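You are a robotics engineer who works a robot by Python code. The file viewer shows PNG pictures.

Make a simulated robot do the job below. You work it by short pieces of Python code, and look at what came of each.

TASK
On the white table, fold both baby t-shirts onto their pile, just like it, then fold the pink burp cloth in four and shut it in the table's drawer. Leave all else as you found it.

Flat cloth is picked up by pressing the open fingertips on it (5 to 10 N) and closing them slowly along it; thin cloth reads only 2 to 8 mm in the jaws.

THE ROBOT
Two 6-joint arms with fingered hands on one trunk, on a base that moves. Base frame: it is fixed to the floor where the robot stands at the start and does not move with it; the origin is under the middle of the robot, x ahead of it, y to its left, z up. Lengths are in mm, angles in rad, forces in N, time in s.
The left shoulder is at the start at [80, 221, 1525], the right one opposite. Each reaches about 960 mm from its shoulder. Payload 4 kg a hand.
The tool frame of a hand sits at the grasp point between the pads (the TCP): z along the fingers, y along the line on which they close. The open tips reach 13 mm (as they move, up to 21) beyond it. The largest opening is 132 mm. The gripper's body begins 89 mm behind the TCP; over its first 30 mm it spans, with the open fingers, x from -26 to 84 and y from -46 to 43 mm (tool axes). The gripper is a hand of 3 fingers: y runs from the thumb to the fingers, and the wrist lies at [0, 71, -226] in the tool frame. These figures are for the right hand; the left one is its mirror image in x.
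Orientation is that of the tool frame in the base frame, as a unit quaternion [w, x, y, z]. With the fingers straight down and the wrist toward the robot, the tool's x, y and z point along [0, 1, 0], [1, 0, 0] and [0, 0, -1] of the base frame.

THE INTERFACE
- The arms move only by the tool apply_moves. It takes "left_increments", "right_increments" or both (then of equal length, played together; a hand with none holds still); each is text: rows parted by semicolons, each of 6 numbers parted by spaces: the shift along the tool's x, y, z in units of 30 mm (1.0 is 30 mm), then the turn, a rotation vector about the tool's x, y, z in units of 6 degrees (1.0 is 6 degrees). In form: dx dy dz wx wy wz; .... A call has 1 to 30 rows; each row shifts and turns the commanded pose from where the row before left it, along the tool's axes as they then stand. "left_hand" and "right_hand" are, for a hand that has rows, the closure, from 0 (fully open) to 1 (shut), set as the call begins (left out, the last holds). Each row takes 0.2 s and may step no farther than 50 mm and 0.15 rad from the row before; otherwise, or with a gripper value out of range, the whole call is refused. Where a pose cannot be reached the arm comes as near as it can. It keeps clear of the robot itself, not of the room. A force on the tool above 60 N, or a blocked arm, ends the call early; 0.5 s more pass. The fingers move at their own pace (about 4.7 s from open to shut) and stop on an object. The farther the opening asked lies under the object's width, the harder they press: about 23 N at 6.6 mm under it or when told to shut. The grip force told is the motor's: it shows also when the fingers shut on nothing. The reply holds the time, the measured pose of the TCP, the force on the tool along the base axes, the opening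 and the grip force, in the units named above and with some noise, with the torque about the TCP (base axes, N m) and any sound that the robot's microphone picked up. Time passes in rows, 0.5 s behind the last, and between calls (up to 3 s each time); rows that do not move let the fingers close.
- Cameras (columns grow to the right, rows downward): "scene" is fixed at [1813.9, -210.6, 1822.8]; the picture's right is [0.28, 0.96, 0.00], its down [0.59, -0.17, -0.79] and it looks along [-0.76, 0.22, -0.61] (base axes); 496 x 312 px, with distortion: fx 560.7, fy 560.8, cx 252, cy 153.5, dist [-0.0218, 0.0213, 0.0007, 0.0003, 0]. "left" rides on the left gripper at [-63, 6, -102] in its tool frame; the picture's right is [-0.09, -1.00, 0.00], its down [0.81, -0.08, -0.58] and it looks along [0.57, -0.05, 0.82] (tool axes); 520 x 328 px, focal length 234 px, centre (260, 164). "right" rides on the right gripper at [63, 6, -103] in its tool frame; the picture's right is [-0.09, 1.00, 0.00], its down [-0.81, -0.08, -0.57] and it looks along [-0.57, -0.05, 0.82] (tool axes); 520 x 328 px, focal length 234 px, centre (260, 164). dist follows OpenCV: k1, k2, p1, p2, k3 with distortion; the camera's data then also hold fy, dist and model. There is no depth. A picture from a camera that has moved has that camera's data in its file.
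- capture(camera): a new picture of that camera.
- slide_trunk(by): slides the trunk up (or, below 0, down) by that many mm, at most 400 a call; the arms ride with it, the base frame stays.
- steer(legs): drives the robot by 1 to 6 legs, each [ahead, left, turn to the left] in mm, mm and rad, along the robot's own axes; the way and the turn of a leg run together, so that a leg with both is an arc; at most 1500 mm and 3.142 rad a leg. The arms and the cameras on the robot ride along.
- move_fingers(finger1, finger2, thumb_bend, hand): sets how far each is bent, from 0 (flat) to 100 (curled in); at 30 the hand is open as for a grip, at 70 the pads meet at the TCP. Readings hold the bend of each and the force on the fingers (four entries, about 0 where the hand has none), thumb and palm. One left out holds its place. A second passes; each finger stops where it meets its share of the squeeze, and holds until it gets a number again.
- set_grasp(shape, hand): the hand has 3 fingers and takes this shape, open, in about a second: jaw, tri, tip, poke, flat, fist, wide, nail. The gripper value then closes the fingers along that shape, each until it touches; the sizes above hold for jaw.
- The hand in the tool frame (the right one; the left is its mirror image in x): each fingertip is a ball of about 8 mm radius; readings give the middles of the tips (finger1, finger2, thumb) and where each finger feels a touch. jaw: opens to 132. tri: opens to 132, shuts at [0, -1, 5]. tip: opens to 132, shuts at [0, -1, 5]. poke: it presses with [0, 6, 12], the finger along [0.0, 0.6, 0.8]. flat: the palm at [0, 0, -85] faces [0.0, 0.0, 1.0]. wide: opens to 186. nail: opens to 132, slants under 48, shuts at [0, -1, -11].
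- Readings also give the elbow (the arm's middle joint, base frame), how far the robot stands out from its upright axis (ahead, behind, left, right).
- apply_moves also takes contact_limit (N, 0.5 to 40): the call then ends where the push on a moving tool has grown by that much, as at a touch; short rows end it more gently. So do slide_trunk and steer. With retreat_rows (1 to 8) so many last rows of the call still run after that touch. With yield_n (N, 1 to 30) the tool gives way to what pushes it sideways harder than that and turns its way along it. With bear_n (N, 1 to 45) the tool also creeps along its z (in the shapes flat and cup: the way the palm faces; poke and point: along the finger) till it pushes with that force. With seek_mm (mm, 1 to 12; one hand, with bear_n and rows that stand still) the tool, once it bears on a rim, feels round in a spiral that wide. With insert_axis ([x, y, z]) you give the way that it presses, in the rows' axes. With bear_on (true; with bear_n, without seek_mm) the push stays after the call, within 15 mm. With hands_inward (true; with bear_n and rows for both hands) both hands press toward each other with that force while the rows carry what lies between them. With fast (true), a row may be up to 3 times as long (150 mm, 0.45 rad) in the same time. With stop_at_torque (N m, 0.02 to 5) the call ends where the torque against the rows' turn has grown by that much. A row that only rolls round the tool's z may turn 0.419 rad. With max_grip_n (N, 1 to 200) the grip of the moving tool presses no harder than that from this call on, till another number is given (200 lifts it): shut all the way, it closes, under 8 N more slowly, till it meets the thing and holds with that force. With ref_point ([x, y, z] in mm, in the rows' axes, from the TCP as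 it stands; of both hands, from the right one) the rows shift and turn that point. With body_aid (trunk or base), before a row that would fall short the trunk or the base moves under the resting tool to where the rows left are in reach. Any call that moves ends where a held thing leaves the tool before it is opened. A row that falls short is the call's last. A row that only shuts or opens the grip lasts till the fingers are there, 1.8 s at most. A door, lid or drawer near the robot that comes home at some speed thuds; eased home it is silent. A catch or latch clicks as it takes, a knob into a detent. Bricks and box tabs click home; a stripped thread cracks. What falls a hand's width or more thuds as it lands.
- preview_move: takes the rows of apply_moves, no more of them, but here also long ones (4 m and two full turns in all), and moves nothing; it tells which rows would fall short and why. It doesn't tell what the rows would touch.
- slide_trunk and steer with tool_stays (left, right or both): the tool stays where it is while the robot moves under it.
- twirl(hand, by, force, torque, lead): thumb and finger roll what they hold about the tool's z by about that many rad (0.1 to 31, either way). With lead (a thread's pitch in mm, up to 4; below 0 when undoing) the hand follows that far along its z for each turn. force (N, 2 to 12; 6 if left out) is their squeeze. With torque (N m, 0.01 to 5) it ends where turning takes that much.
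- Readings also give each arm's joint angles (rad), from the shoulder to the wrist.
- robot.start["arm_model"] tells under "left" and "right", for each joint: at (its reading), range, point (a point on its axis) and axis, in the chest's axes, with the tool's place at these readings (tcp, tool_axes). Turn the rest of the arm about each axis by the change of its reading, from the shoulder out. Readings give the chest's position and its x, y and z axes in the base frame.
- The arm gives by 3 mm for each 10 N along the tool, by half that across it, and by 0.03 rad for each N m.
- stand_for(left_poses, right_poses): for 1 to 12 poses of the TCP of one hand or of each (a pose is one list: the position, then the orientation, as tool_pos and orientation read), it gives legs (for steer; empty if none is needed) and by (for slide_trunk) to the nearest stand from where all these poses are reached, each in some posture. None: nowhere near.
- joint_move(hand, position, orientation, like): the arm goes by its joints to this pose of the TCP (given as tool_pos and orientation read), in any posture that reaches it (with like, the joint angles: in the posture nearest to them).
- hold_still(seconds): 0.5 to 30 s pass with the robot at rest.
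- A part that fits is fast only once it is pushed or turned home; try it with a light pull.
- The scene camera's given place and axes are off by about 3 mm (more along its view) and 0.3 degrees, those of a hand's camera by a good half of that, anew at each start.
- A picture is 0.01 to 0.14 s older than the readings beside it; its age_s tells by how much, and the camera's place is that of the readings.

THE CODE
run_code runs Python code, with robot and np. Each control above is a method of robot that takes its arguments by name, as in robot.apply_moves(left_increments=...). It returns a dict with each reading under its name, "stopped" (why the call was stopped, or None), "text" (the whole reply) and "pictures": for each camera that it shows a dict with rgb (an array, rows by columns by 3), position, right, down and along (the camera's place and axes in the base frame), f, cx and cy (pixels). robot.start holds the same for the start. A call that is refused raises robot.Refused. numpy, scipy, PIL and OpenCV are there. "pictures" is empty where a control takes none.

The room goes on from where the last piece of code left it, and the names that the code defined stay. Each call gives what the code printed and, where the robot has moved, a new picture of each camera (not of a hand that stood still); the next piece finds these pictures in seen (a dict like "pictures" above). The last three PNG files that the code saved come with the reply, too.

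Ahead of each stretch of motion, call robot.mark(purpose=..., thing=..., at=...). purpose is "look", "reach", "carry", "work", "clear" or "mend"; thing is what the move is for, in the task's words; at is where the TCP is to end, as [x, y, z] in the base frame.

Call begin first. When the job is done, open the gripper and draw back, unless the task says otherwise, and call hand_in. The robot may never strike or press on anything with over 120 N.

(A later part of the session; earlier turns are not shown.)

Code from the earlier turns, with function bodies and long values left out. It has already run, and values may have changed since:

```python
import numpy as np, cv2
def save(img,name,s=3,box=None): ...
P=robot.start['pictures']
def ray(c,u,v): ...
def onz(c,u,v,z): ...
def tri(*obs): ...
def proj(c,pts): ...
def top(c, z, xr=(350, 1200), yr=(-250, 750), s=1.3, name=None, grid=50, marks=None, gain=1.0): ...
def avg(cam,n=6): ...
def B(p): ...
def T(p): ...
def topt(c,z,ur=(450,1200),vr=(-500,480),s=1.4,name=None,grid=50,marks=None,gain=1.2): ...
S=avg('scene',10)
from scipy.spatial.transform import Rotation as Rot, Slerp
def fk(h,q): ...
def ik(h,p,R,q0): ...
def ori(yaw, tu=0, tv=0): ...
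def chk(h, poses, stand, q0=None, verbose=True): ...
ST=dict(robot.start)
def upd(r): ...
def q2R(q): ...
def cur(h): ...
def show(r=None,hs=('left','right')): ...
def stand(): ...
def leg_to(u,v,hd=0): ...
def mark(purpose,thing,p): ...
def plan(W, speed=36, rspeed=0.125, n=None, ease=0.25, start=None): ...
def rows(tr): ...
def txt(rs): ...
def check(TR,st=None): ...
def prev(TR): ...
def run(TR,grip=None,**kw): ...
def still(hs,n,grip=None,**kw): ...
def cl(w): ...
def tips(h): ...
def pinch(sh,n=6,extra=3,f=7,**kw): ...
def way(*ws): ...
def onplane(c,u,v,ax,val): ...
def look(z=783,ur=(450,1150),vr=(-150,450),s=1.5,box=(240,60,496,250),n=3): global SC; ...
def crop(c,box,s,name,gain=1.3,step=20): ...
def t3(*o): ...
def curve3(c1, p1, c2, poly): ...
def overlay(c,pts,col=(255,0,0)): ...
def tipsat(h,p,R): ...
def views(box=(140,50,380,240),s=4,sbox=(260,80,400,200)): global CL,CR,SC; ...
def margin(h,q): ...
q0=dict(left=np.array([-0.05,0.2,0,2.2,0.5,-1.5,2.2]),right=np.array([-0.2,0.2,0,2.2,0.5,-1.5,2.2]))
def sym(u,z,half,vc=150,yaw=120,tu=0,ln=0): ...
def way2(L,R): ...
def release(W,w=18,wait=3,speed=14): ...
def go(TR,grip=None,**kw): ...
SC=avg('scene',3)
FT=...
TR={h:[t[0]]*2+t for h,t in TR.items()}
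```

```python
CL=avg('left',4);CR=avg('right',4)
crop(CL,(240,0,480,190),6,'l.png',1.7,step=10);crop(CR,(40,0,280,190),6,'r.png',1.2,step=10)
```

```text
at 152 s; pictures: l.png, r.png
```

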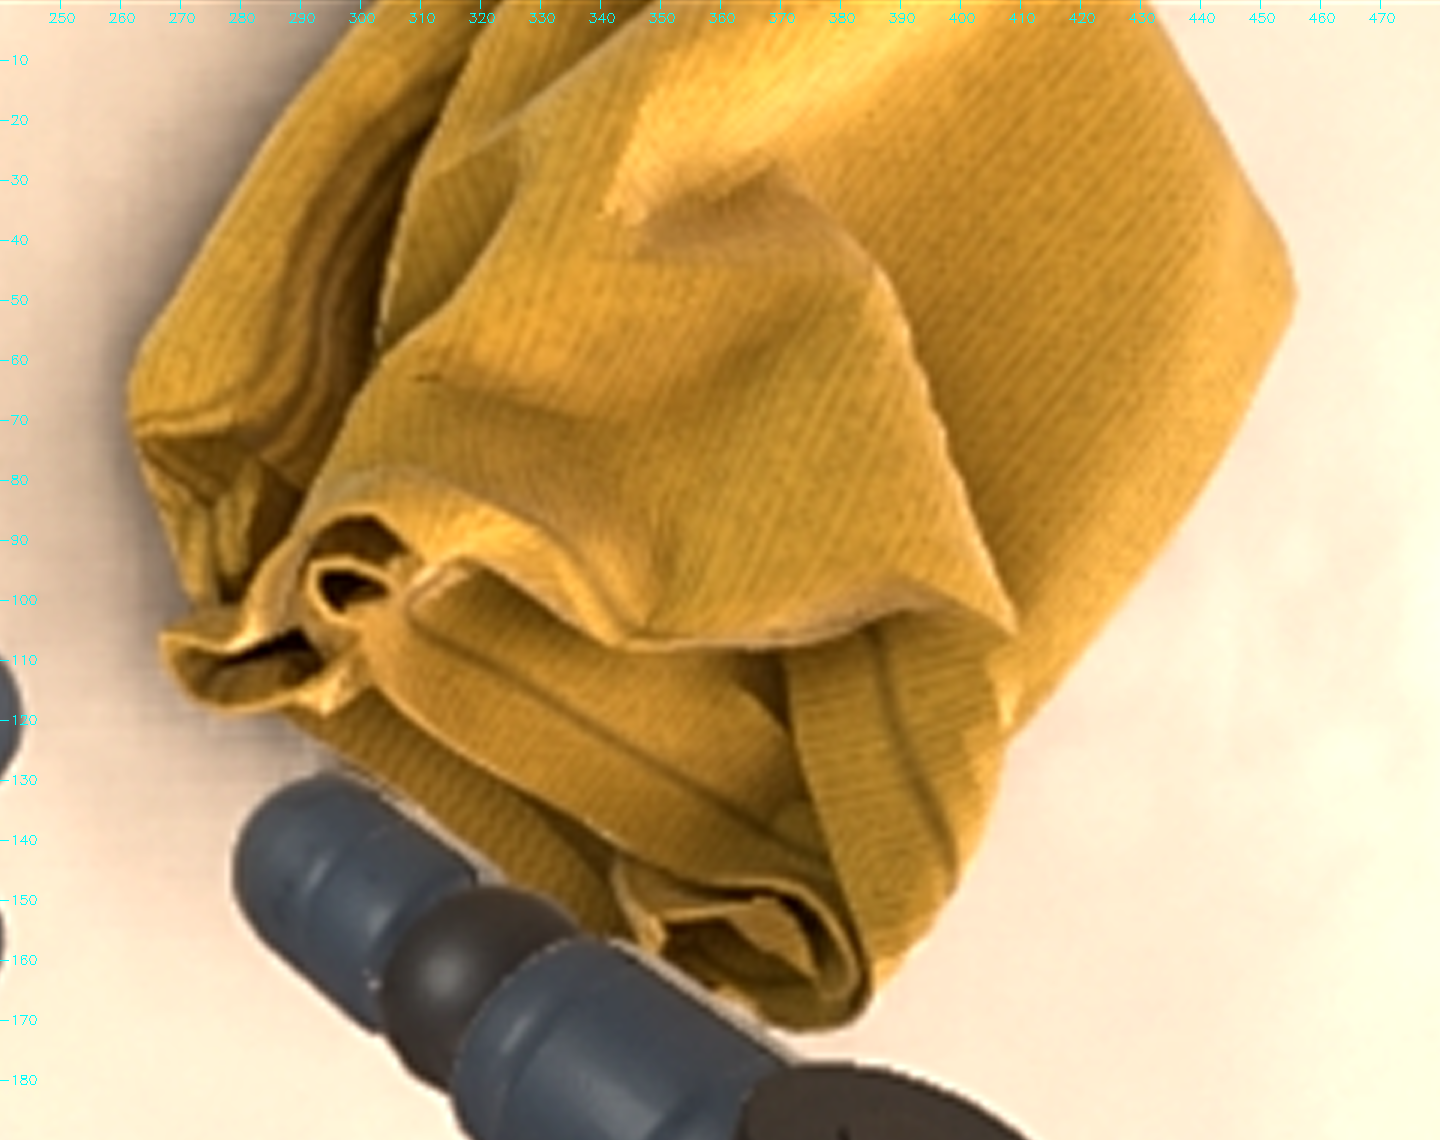

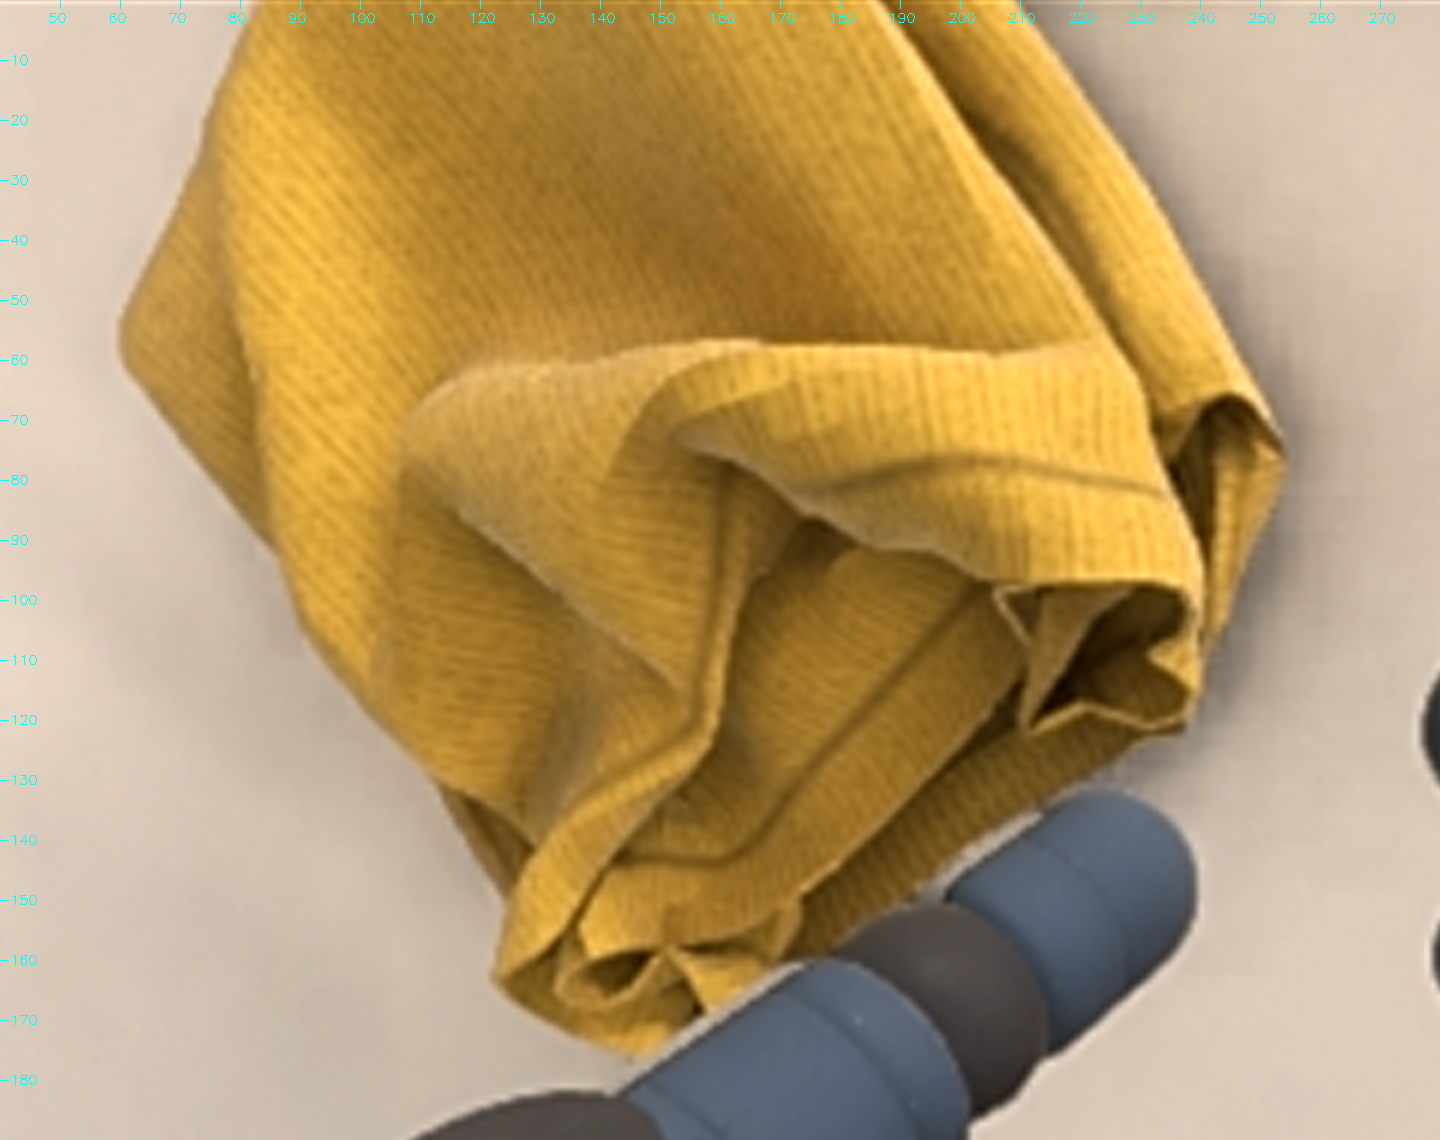

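```python
for nm,o in [('front hem dip',[(CL,345,107),(CR,158,121)]),('front hem peak',[(CL,409,105),(CR,153,72)]),('ridge end',[(CL,370,27),(CR,108,70)]),('L corner',[(CL,267,106),(CR,146,176)]),('L top',[(CL,300,86),(CR,123,162)]),('R corner',[(CL,376,172),(CR,237,119)]),('R shoulder',[(CR,254,76),(SC,293,146)]),('fold L',[(CR,60,56),(SC,356,144)])]:
    print(nm,t3(*o))
print('L shoulder',T(onz(CL,262,70,790)).round())
topt(CL,800,(520,760),(30,270),4,'l.png',grid=10,gain=1.6);topt(CR,800,(520,760),(30,270),4,'r.png',grid=10);
```

```text
front hem dip (array([603., 156., 818.]), [0.3, 0.3])
front hem peak (array([625., 123., 840.]), [2.6, 2.6])
ridge end (array([667., 174., 814.]), [0.2, 0.2])
L corner (array([572., 209., 807.]), [3.0, 3.0])
L top (array([591., 202., 828.]), [0.9, 0.9])
R corner (array([571.,  96., 820.]), [6.0, 6.0])
R shoulder (array([592.,  72., 787.]), [0.7, 0.7])
fold L (array([718., 217., 804.]), [2.9, 2.9])
L shoulder [594. 225. 790.]
at 152 s; pictures: l.png, r.png
```

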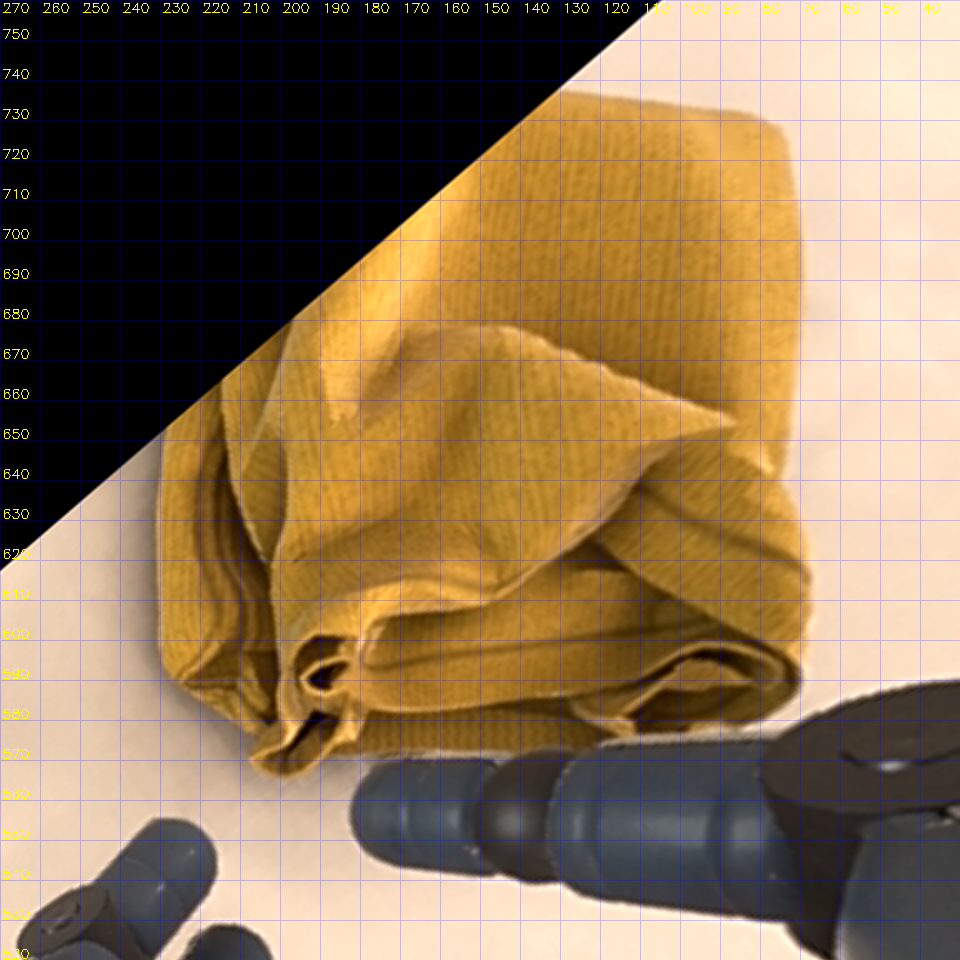

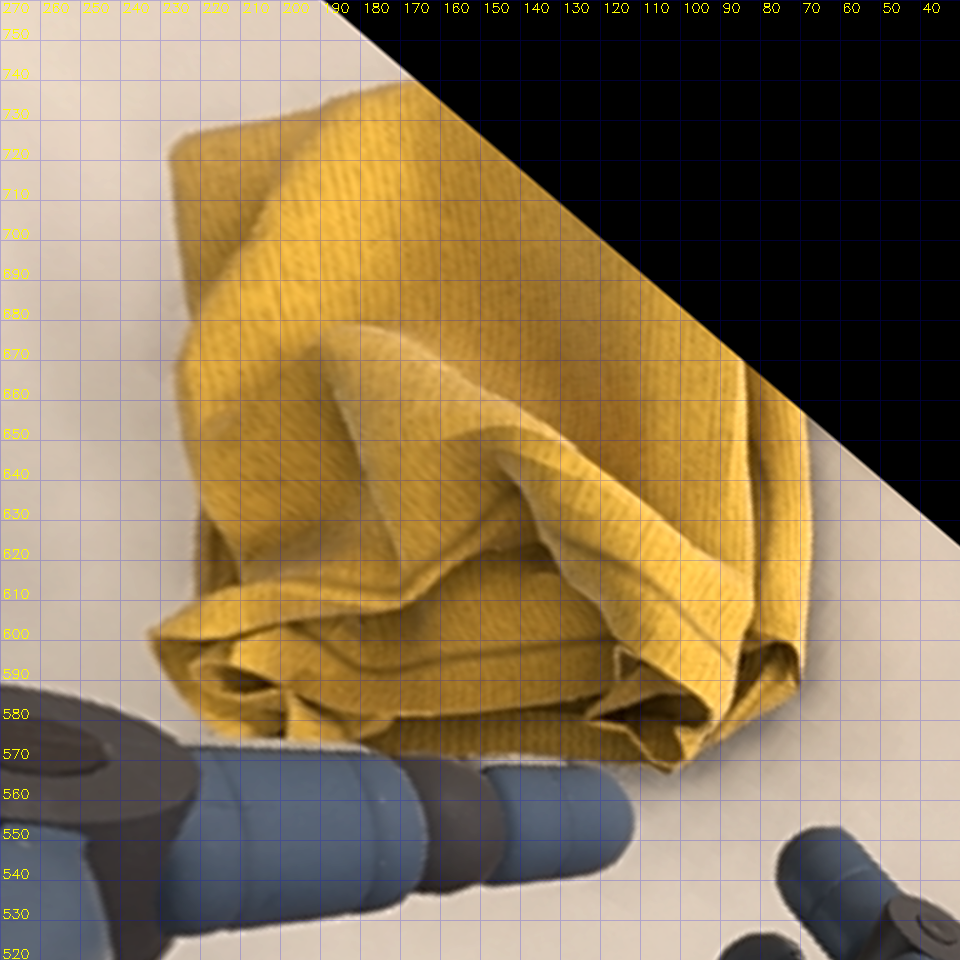

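```python
def torobot(c,pose):
    x,y,a=pose;Rz=Rot.from_euler('z',-a).as_matrix();d=dict(c)
    d['position']=Rz@(np.array(c['position'])-[x,y,0])
    for k in('right','down','along'): d[k]=Rz@np.array(c[k])
    return d
A0=torobot(P['right'],(-4.2,-0.3,-0.003));A1=torobot(CL,ST['robot x, y, heading'])
p,e=tri((A0,115,50),(A1,233,204));print(p,e)
for px in [(135,5),(147,45),(143,70),(128,84),(90,91),(50,92)]: print(px,onz(A0,*px,p[2]).round())
for px in [(163,20),(168,50)]: print('low',px,onz(A0,*px,40).round())
print('legs',[T(onz(S,*px,z)).round() for px,z in [((156,236),750),((160,239),750),((466,232),750)]])
st=(192,270,1390,0)
for yw in (145,):
  for h,sg in(('left',1),('right',-1)):
    chk(h,[((720,146+sg*46,800),ori(sg*yw,-6)),((700,146+sg*46,900),ori(sg*yw,8)),((700,146+sg*46,1020),ori(sg*yw,20))],stand(),q0[h])
    chk(h,[((700,281+sg*46,1020),ori(sg*yw,20)),((1085,281+sg*46,1025),ori(sg*yw,30)),((1000,281+sg*46,920),ori(sg*yw,30)),((915,281+sg*46,845),ori(sg*yw,32))],st,q0[h])
```

```text
[ 153.4 -136.7  250.5] [0.5, 0.5]
(135, 5) [254. -37. 250.]
(147, 45) [ 251. -133.  250.]
(143, 70) [ 213. -198.  250.]
(128, 84) [ 150. -235.  250.]
(90, 91) [  20. -245.  250.]
(50, 92) [-110. -237.  250.]
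low (163, 20) [241. -84.  40.]
low (168, 50) [ 228. -179.   40.]
legs [array([ 626., -441.,  750.]), array([ 642., -438.,  750.]), array([1127.,  211.,  750.])]
left [720 192 800] [-0.27  0.09  1.62  0.26 -1.15  2.79] err 0.0
left [700 192 900] [-0.33 -0.06  2.04  0.16 -1.18  2.83] err 0.0
left [ 700  192 1020] [-0.38 -0.04  2.33  0.07 -1.29  2.85] err 0.0
left [ 700  327 1020] [-0.4  -0.01  2.3   0.05 -1.29  2.86] err 0.0
left [1085  327 1025] [-0.19  0.88  0.83  0.38 -0.59  2.41] err 0.0
left [1000  327  920] [-0.22  0.55  1.11  0.36 -0.54  2.43] err 0.0
left [915 327 845] [-0.26  0.29  1.28  0.36 -0.41  2.42] err 0.0
right [720 100 800] [-0.37  0.13  1.57  0.2  -1.12  2.89] err 0.0
right [700 100 900] [-0.45 -0.02  1.99  0.07 -1.16  2.95] err 0.0
right [ 700  100 1020] [-0.51  0.01  2.28 -0.04 -1.29  2.95] err 0.0
right [ 700  235 1020] [-0.46  0.01  2.27 -0.01 -1.29  2.92] err 0.0
right [1085  235 1025] [-0.22  0.9   0.78  0.33 -0.56  2.46] err 0.0
right [1000  235  920] [-0.25  0.57  1.08  0.3  -0.52  2.5 ] err 0.0
right [915 235 845] [-0.3   0.31  1.26  0.26 -0.39  2.52] err 0.0
at 152 s; pictures: none, as the robot has not moved
```

```python
mark('reach','yellow baby t-shirt, folded edge',(727,192,800))
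TR=plan({'left':[((620,205,890),ori(130,14)),((705,193,875),ori(143,-2)),((727,192,845),ori(145,-5))],'right':[((620,87,890),ori(-130,14)),((708,99,875),ori(-143,-2)),((731,100,845),ori(-145,-5))]},speed=30)
r=go(TR,cl(28))
CL2=avg('left',2);CR2=avg('right',2);SC=avg('scene',3)
topt(CR2,796,(640,790),(50,250),5,'r.png',marks=tips('right')+tips('left'),grid=10)
topt(CL2,796,(640,790),(50,250),5,'l.png',marks=tips('left')+tips('right'),grid=10,gain=1.6);
```

```text
left n 9 maxerr 0.0 at 1 qmin [-0.55 -0.7   1.72  0.21 -1.3   2.4 ] qmax [-0.27  0.11  2.31  0.3  -0.59  2.81] dq 0.16 step 30 0.12
right n 9 maxerr 0.0 at 7 qmin [-0.8  -0.62  1.66 -0.16 -1.28  2.68] qmax [-0.37  0.16  2.28  0.19 -0.64  2.91] dq 0.14 step 31 0.12
t 155.5 stopped: None []
left [728.  193.4 844.7] yaw 145 z [-0.09  0.   -1.  ] F [-0.5 -0.9 -0.3] w 28.3 g 0.1 ff [0.0, 0.0, 0.1, 0.0, 0.1, 0.0] q [-0.27  0.12  1.72  0.24 -1.25  2.82]
right [731.4  99.7 845.7] yaw -145 z [-0.09 -0.   -1.  ] F [-0.5  0.2 -0.2] w 28.3 g 0.1 ff [0.0, 0.0, 0.1, 0.0, 0.1, 0.1] q [-0.36  0.17  1.66  0.19 -1.23  2.9 ]
at 156 s; pictures: scene, right, left, r.png, l.png
```

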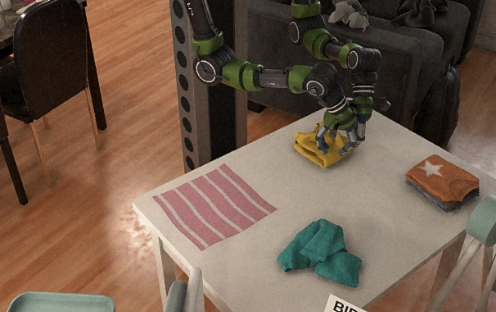

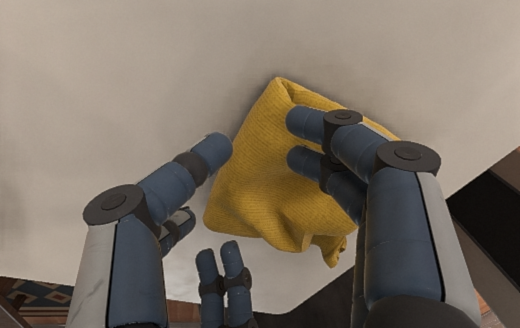

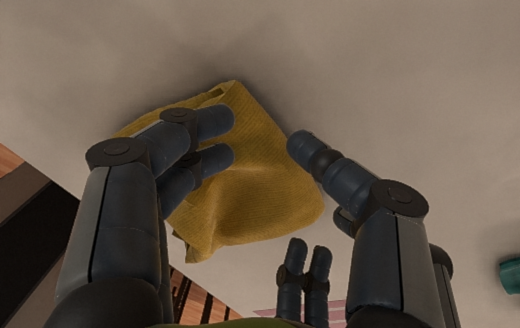

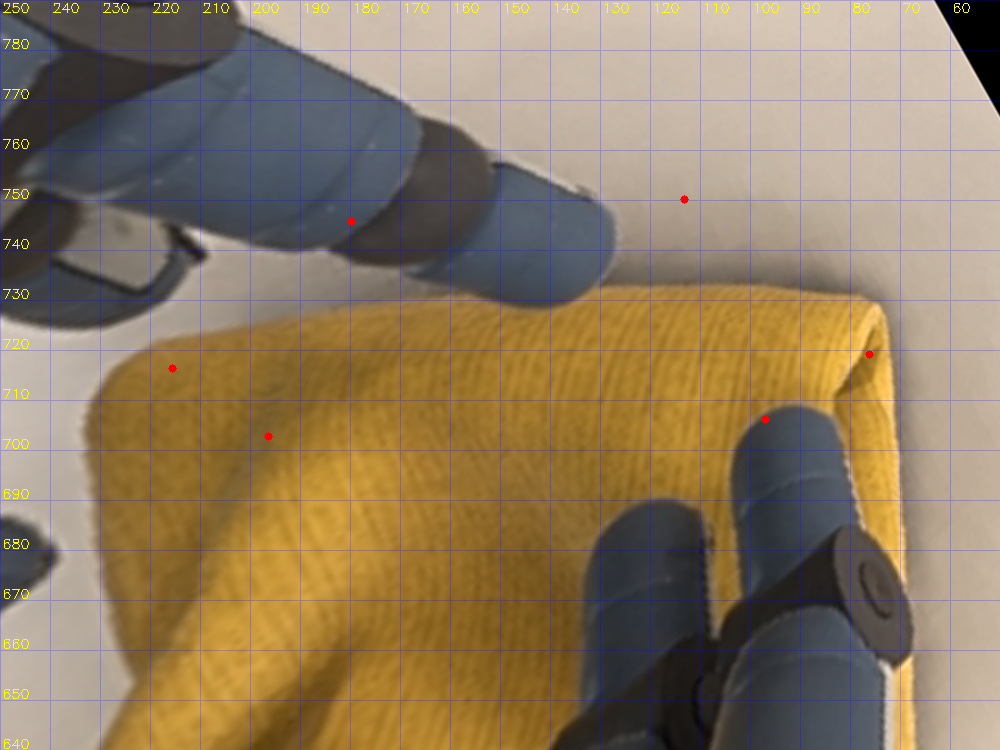

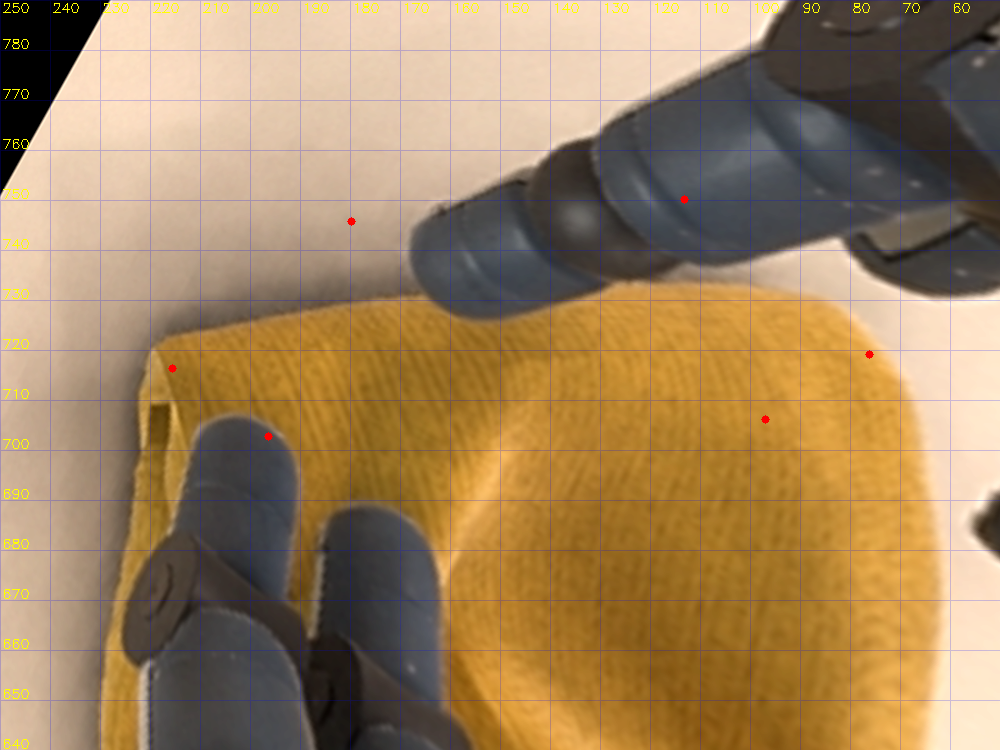

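```python
TR=plan({'left':[((720,190,801),ori(145,-6))],'right':[((724,104,801),ori(-145,-6))]},n=4)
r=run(TR)
r=still(('left','right'),4,bear_n=8)
print(np.round(tips('left')),np.round(tips('right')))
r=pinch({'left':(-7,3,0),'right':(-7,-3,0)},n=5,extra=3,f=8)
print(ST['left_fingertips'],ST['right_fingertips'])
views(sbox=(280,110,380,190))
```

```text
t 157.0 stopped: None []
left [720.2 189.7 801.6] yaw 145 z [-0.1   0.   -0.99] F [-0.3 -0.3  0.8] w 28.7 g 0.0 ff [0.0, 0.1, 0.0, 0.0, 0.1, 0.0] q [-0.28  0.1   1.62  0.25 -1.15  2.8 ]
right [724.1 103.6 801.2] yaw -145 z [-0.1  0.  -1. ] F [ 0.6 -0.6  2.1] w 28.7 g 0.0 ff [0.0, 0.0, 0.0, 0.1, 0.1, 0.0] q [-0.37  0.15  1.56  0.2  -1.11  2.89]
t 158.4 stopped: None []
left [719.3 189.3 799. ] yaw 145 z [-0.1   0.   -0.99] F [0.3 0.4 6.8] w 28.0 g 0.1 ff [0.1, 0.0, 0.0, 0.2, 0.1, 0.0] q [-0.28  0.1   1.61  0.25 -1.14  2.8 ]
right [724.2 103.7 798.7] yaw -145 z [-0.1   0.   -0.99] F [ 0.8 -1.1  6.5] w 29.0 g 0.0 ff [0.0, 0.0, 0.0, 0.0, 0.0, 0.0] q [-0.37  0.15  1.55  0.21 -1.11  2.89]
[[708. 212. 795.]
 [694. 192. 796.]
 [737. 176. 793.]] [[712.  80. 795.]
 [698. 102. 796.]
 [743. 117. 793.]]
t 160.7 stopped: None []
left [712.5 192.5 799.4] yaw 145 z [-0.1  -0.   -0.99] F [-0.3 -1.5  6. ] w 0.0 g 23.2 ff [0.0, 0.1, 0.0, 0.1, 0.0, 0.1] q [-0.28  0.08  1.63  0.26 -1.15  2.8 ]
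right [717.5 101.  799.6] yaw -145 z [-0.1   0.   -0.99] F [1.3 0.4 6.4] w 2.8 g 23.2 ff [0.0, 0.0, 0.1, 0.0, 0.0, 0.0] q [-0.37  0.13  1.57  0.21 -1.11  2.89]
[[-12.0, 6.2, 2.6], [12.1, 8.8, 4.2], [0.4, -3.8, 3.7]] [[11.4, 6.4, 5.1], [-12.8, 10.3, 4.0], [-1.0, -9.9, 4.3]]
at 161 s; pictures: scene, right, left, l.png, r.png, s.png
```

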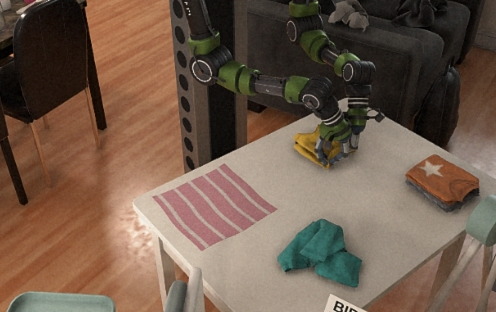

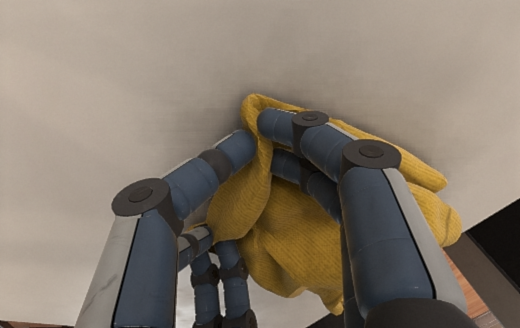

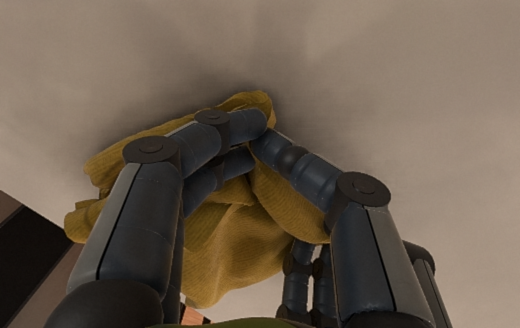

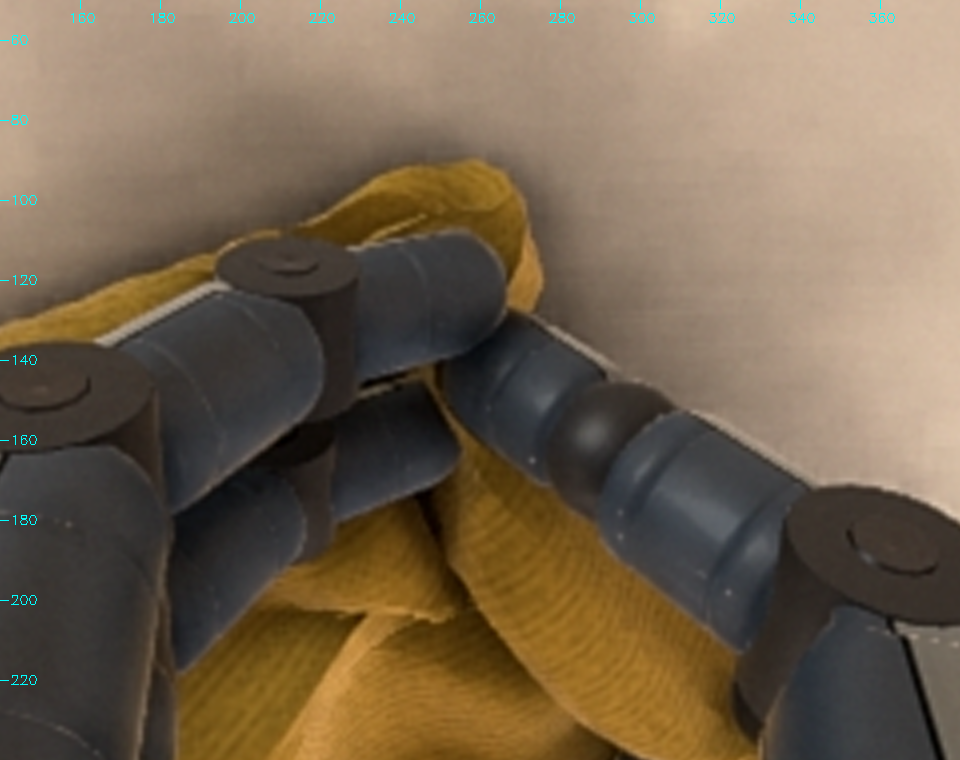

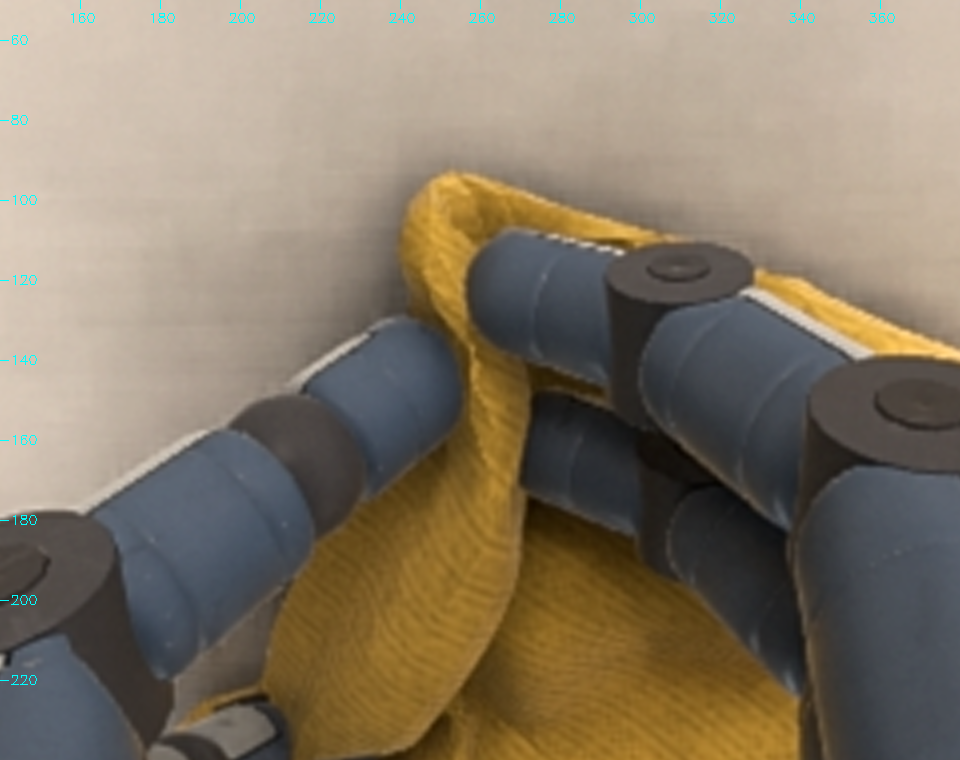

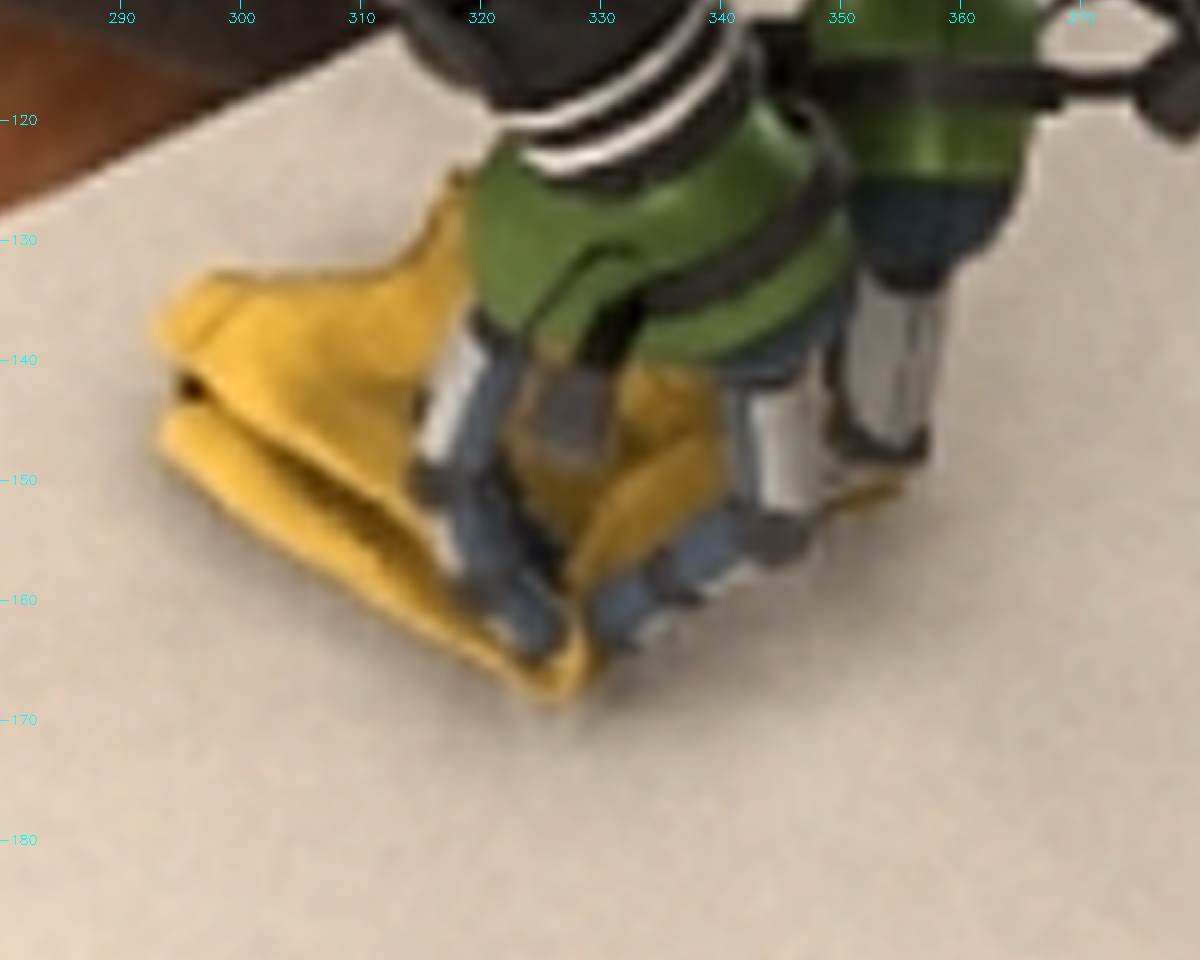

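```python
mark('carry','yellow baby t-shirt onto the pile',(915,327,845))
TR=plan({'left':[((708,192,850),ori(145,2))],'right':[((711,101,850),ori(-145,2))]},speed=18)
r=go(TR)
views(sbox=(280,90,380,190))
```

```text
left n 4 maxerr 0.0 at 2 qmin [-0.3  -0.01  1.64  0.21 -1.15  2.79] qmax [-0.28  0.07  1.86  0.26 -1.15  2.81] dq 0.07 step 16 0.04
right n 4 maxerr 0.0 at 2 qmin [-0.41  0.04  1.58  0.13 -1.13  2.9 ] qmax [-0.38  0.12  1.8   0.2  -1.11  2.93] dq 0.07 step 16 0.04
t 162.5 stopped: None []
left [707.6 192.7 847.8] yaw 145 z [ 0.03 -0.   -1.  ] F [-0.7 -2.5 -0.6] w 0.0 g 22.7 ff [0.1, 0.0, 0.0, 0.1, 0.0, 0.0] q [-0.3   0.    1.85  0.2  -1.16  2.82]
right [709.7 101.1 846.7] yaw -145 z [ 0.04 -0.   -1.  ] F [-0.1  1.4 -0.5] w 2.8 g 23.3 ff [0.0, 0.1, 0.0, 0.0, 0.0, 0.1] q [-0.41  0.04  1.8   0.13 -1.12  2.92]
at 163 s; pictures: scene, right, left, l.png, r.png, s.png
```

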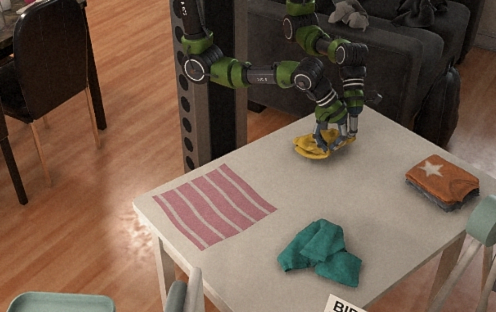

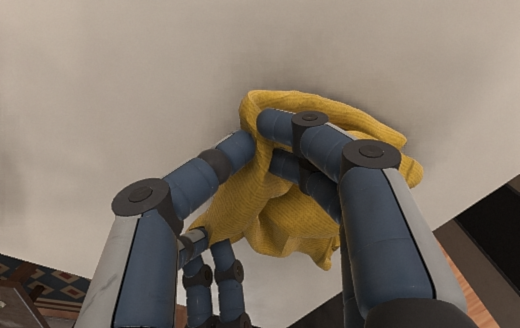

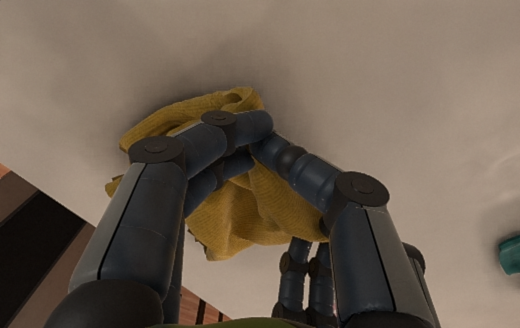

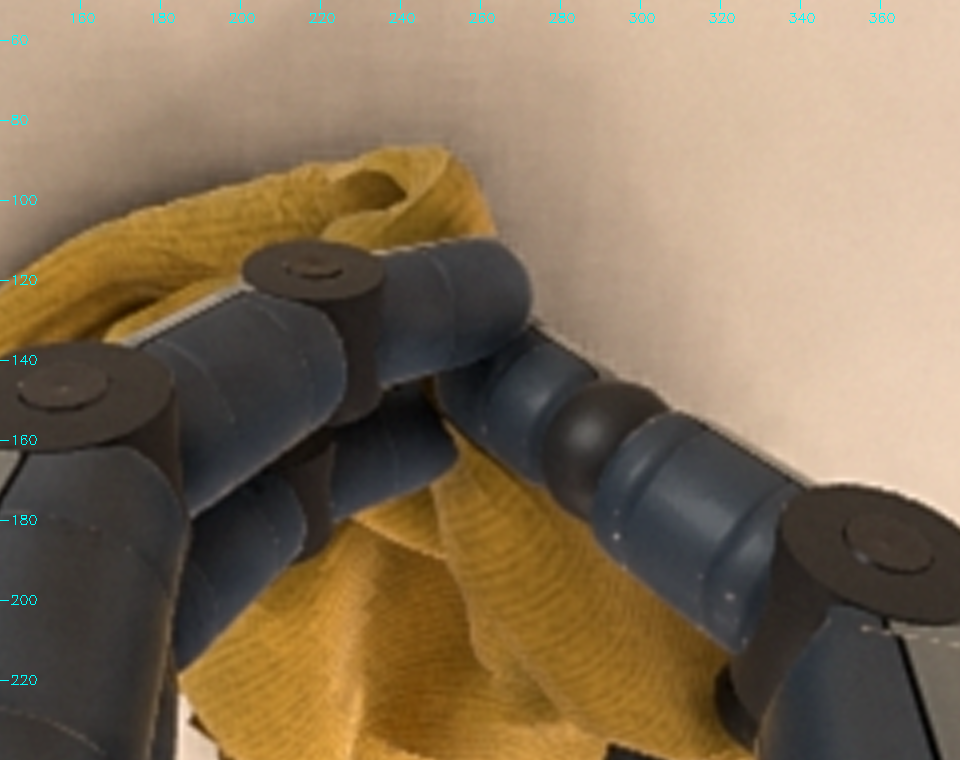

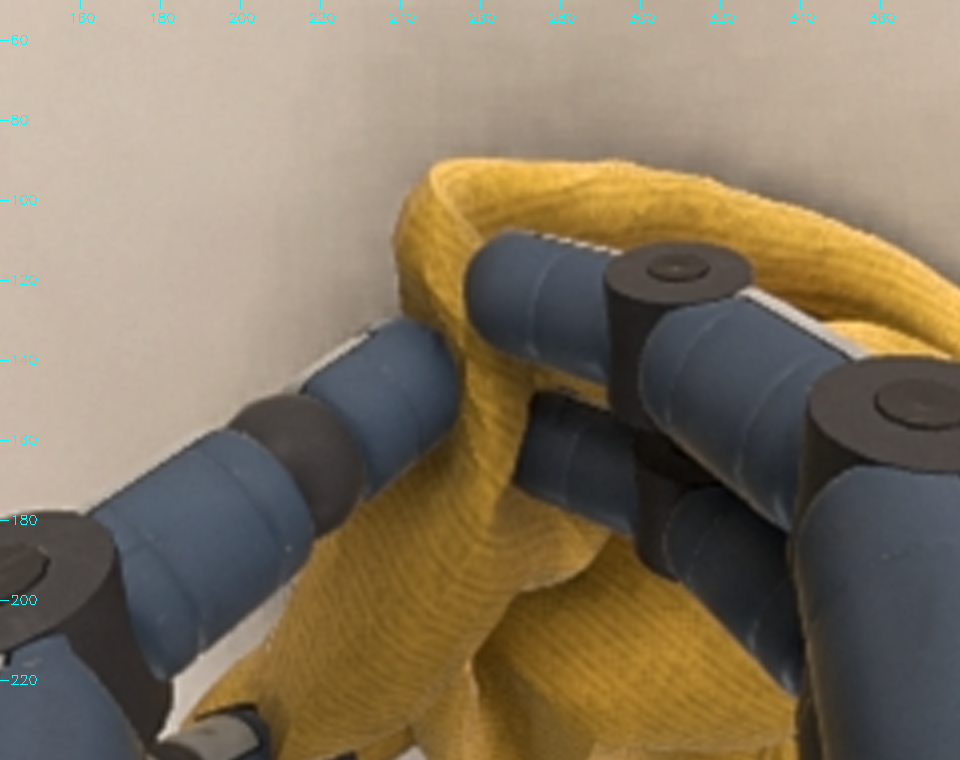

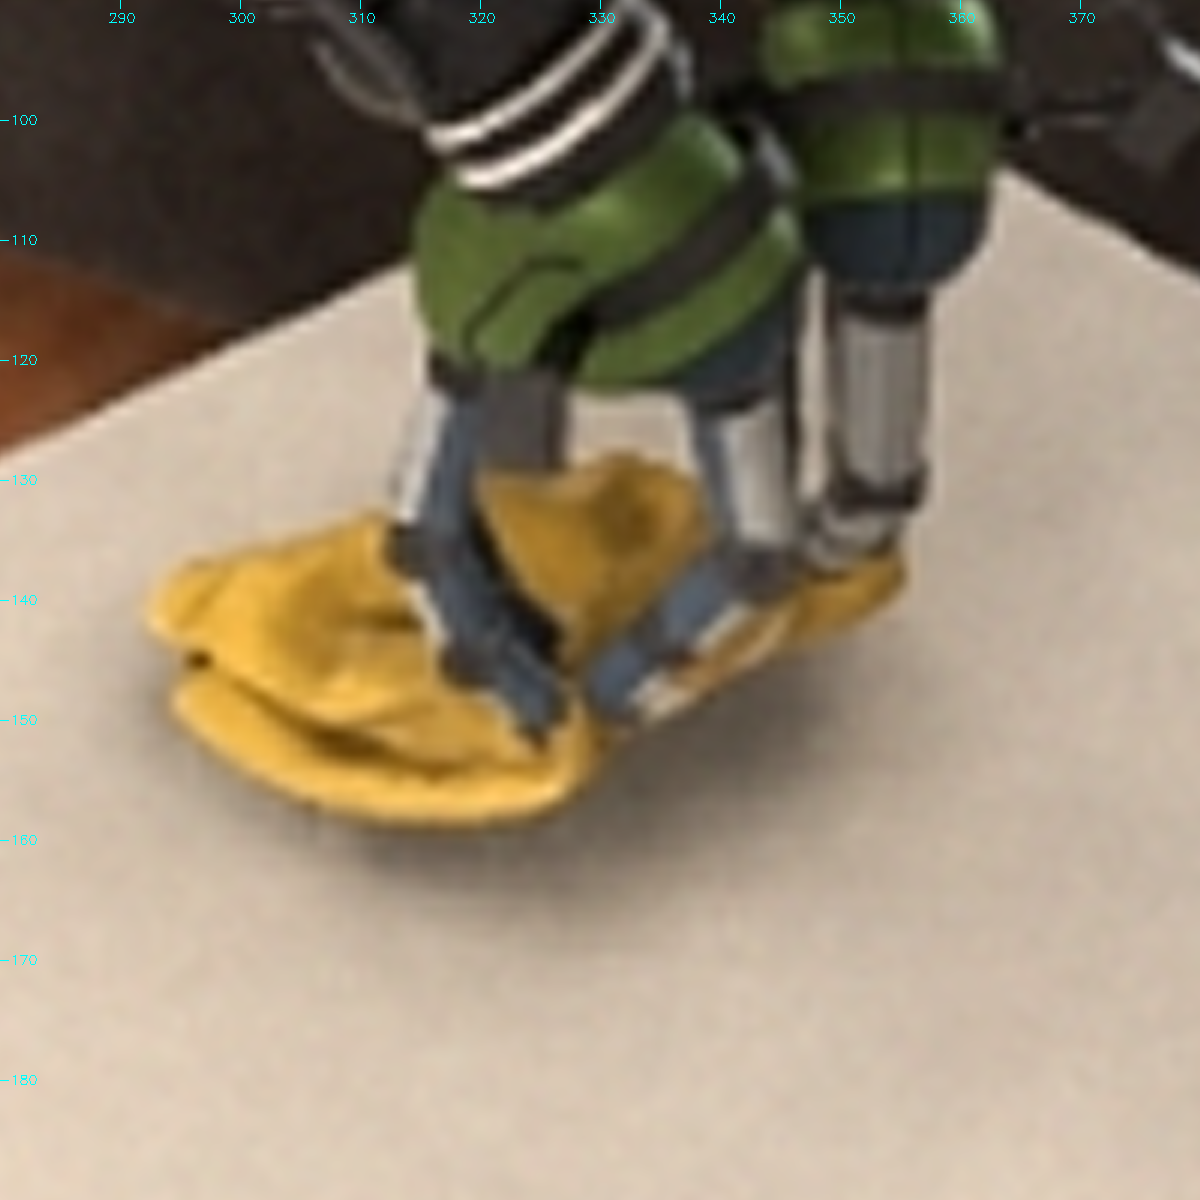

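```python
TR=plan({'left':[((712,192,935),ori(145,12)),((745,192,1030),ori(145,22))],'right':[((714,102,930),ori(-145,12)),((746,102,1022),ori(-145,22))]},speed=24)
r=go(TR)
views(box=(100,40,460,300),s=3,sbox=(290,50,410,170))
```

```text
left n 10 maxerr 0.0 at 4 qmin [-0.34 -0.04  1.85  0.1  -1.27  2.8 ] qmax [-0.3   0.06  2.24  0.21 -1.15  2.83] dq 0.07 step 23 0.05
right n 10 maxerr 0.0 at 5 qmin [-0.46  0.01  1.8  -0.01 -1.23  2.9 ] qmax [-0.42  0.09  2.17  0.13 -1.12  2.94] dq 0.06 step 23 0.05
t 165.1 stopped: None []
left [ 744.8  192.  1029.7] yaw 143 z [ 0.37 -0.   -0.93] F [ 0.8 -0.4 -0.1] w 0.0 g 23.2 ff [0.0, 0.0, 0.1, 0.0, 0.1, 0.0] q [-0.34  0.06  2.24  0.1  -1.27  2.8 ]
right [ 746.6  102.1 1022.3] yaw -143 z [ 0.37 -0.   -0.93] F [ 0.1  1.7 -0.5] w 2.8 g 23.1 ff [0.0, 0.0, 0.0, 0.0, 0.0, 0.0] q [-0.45  0.1   2.17 -0.   -1.24  2.89]
at 166 s; pictures: scene, right, left, l.png, r.png, s.png
```

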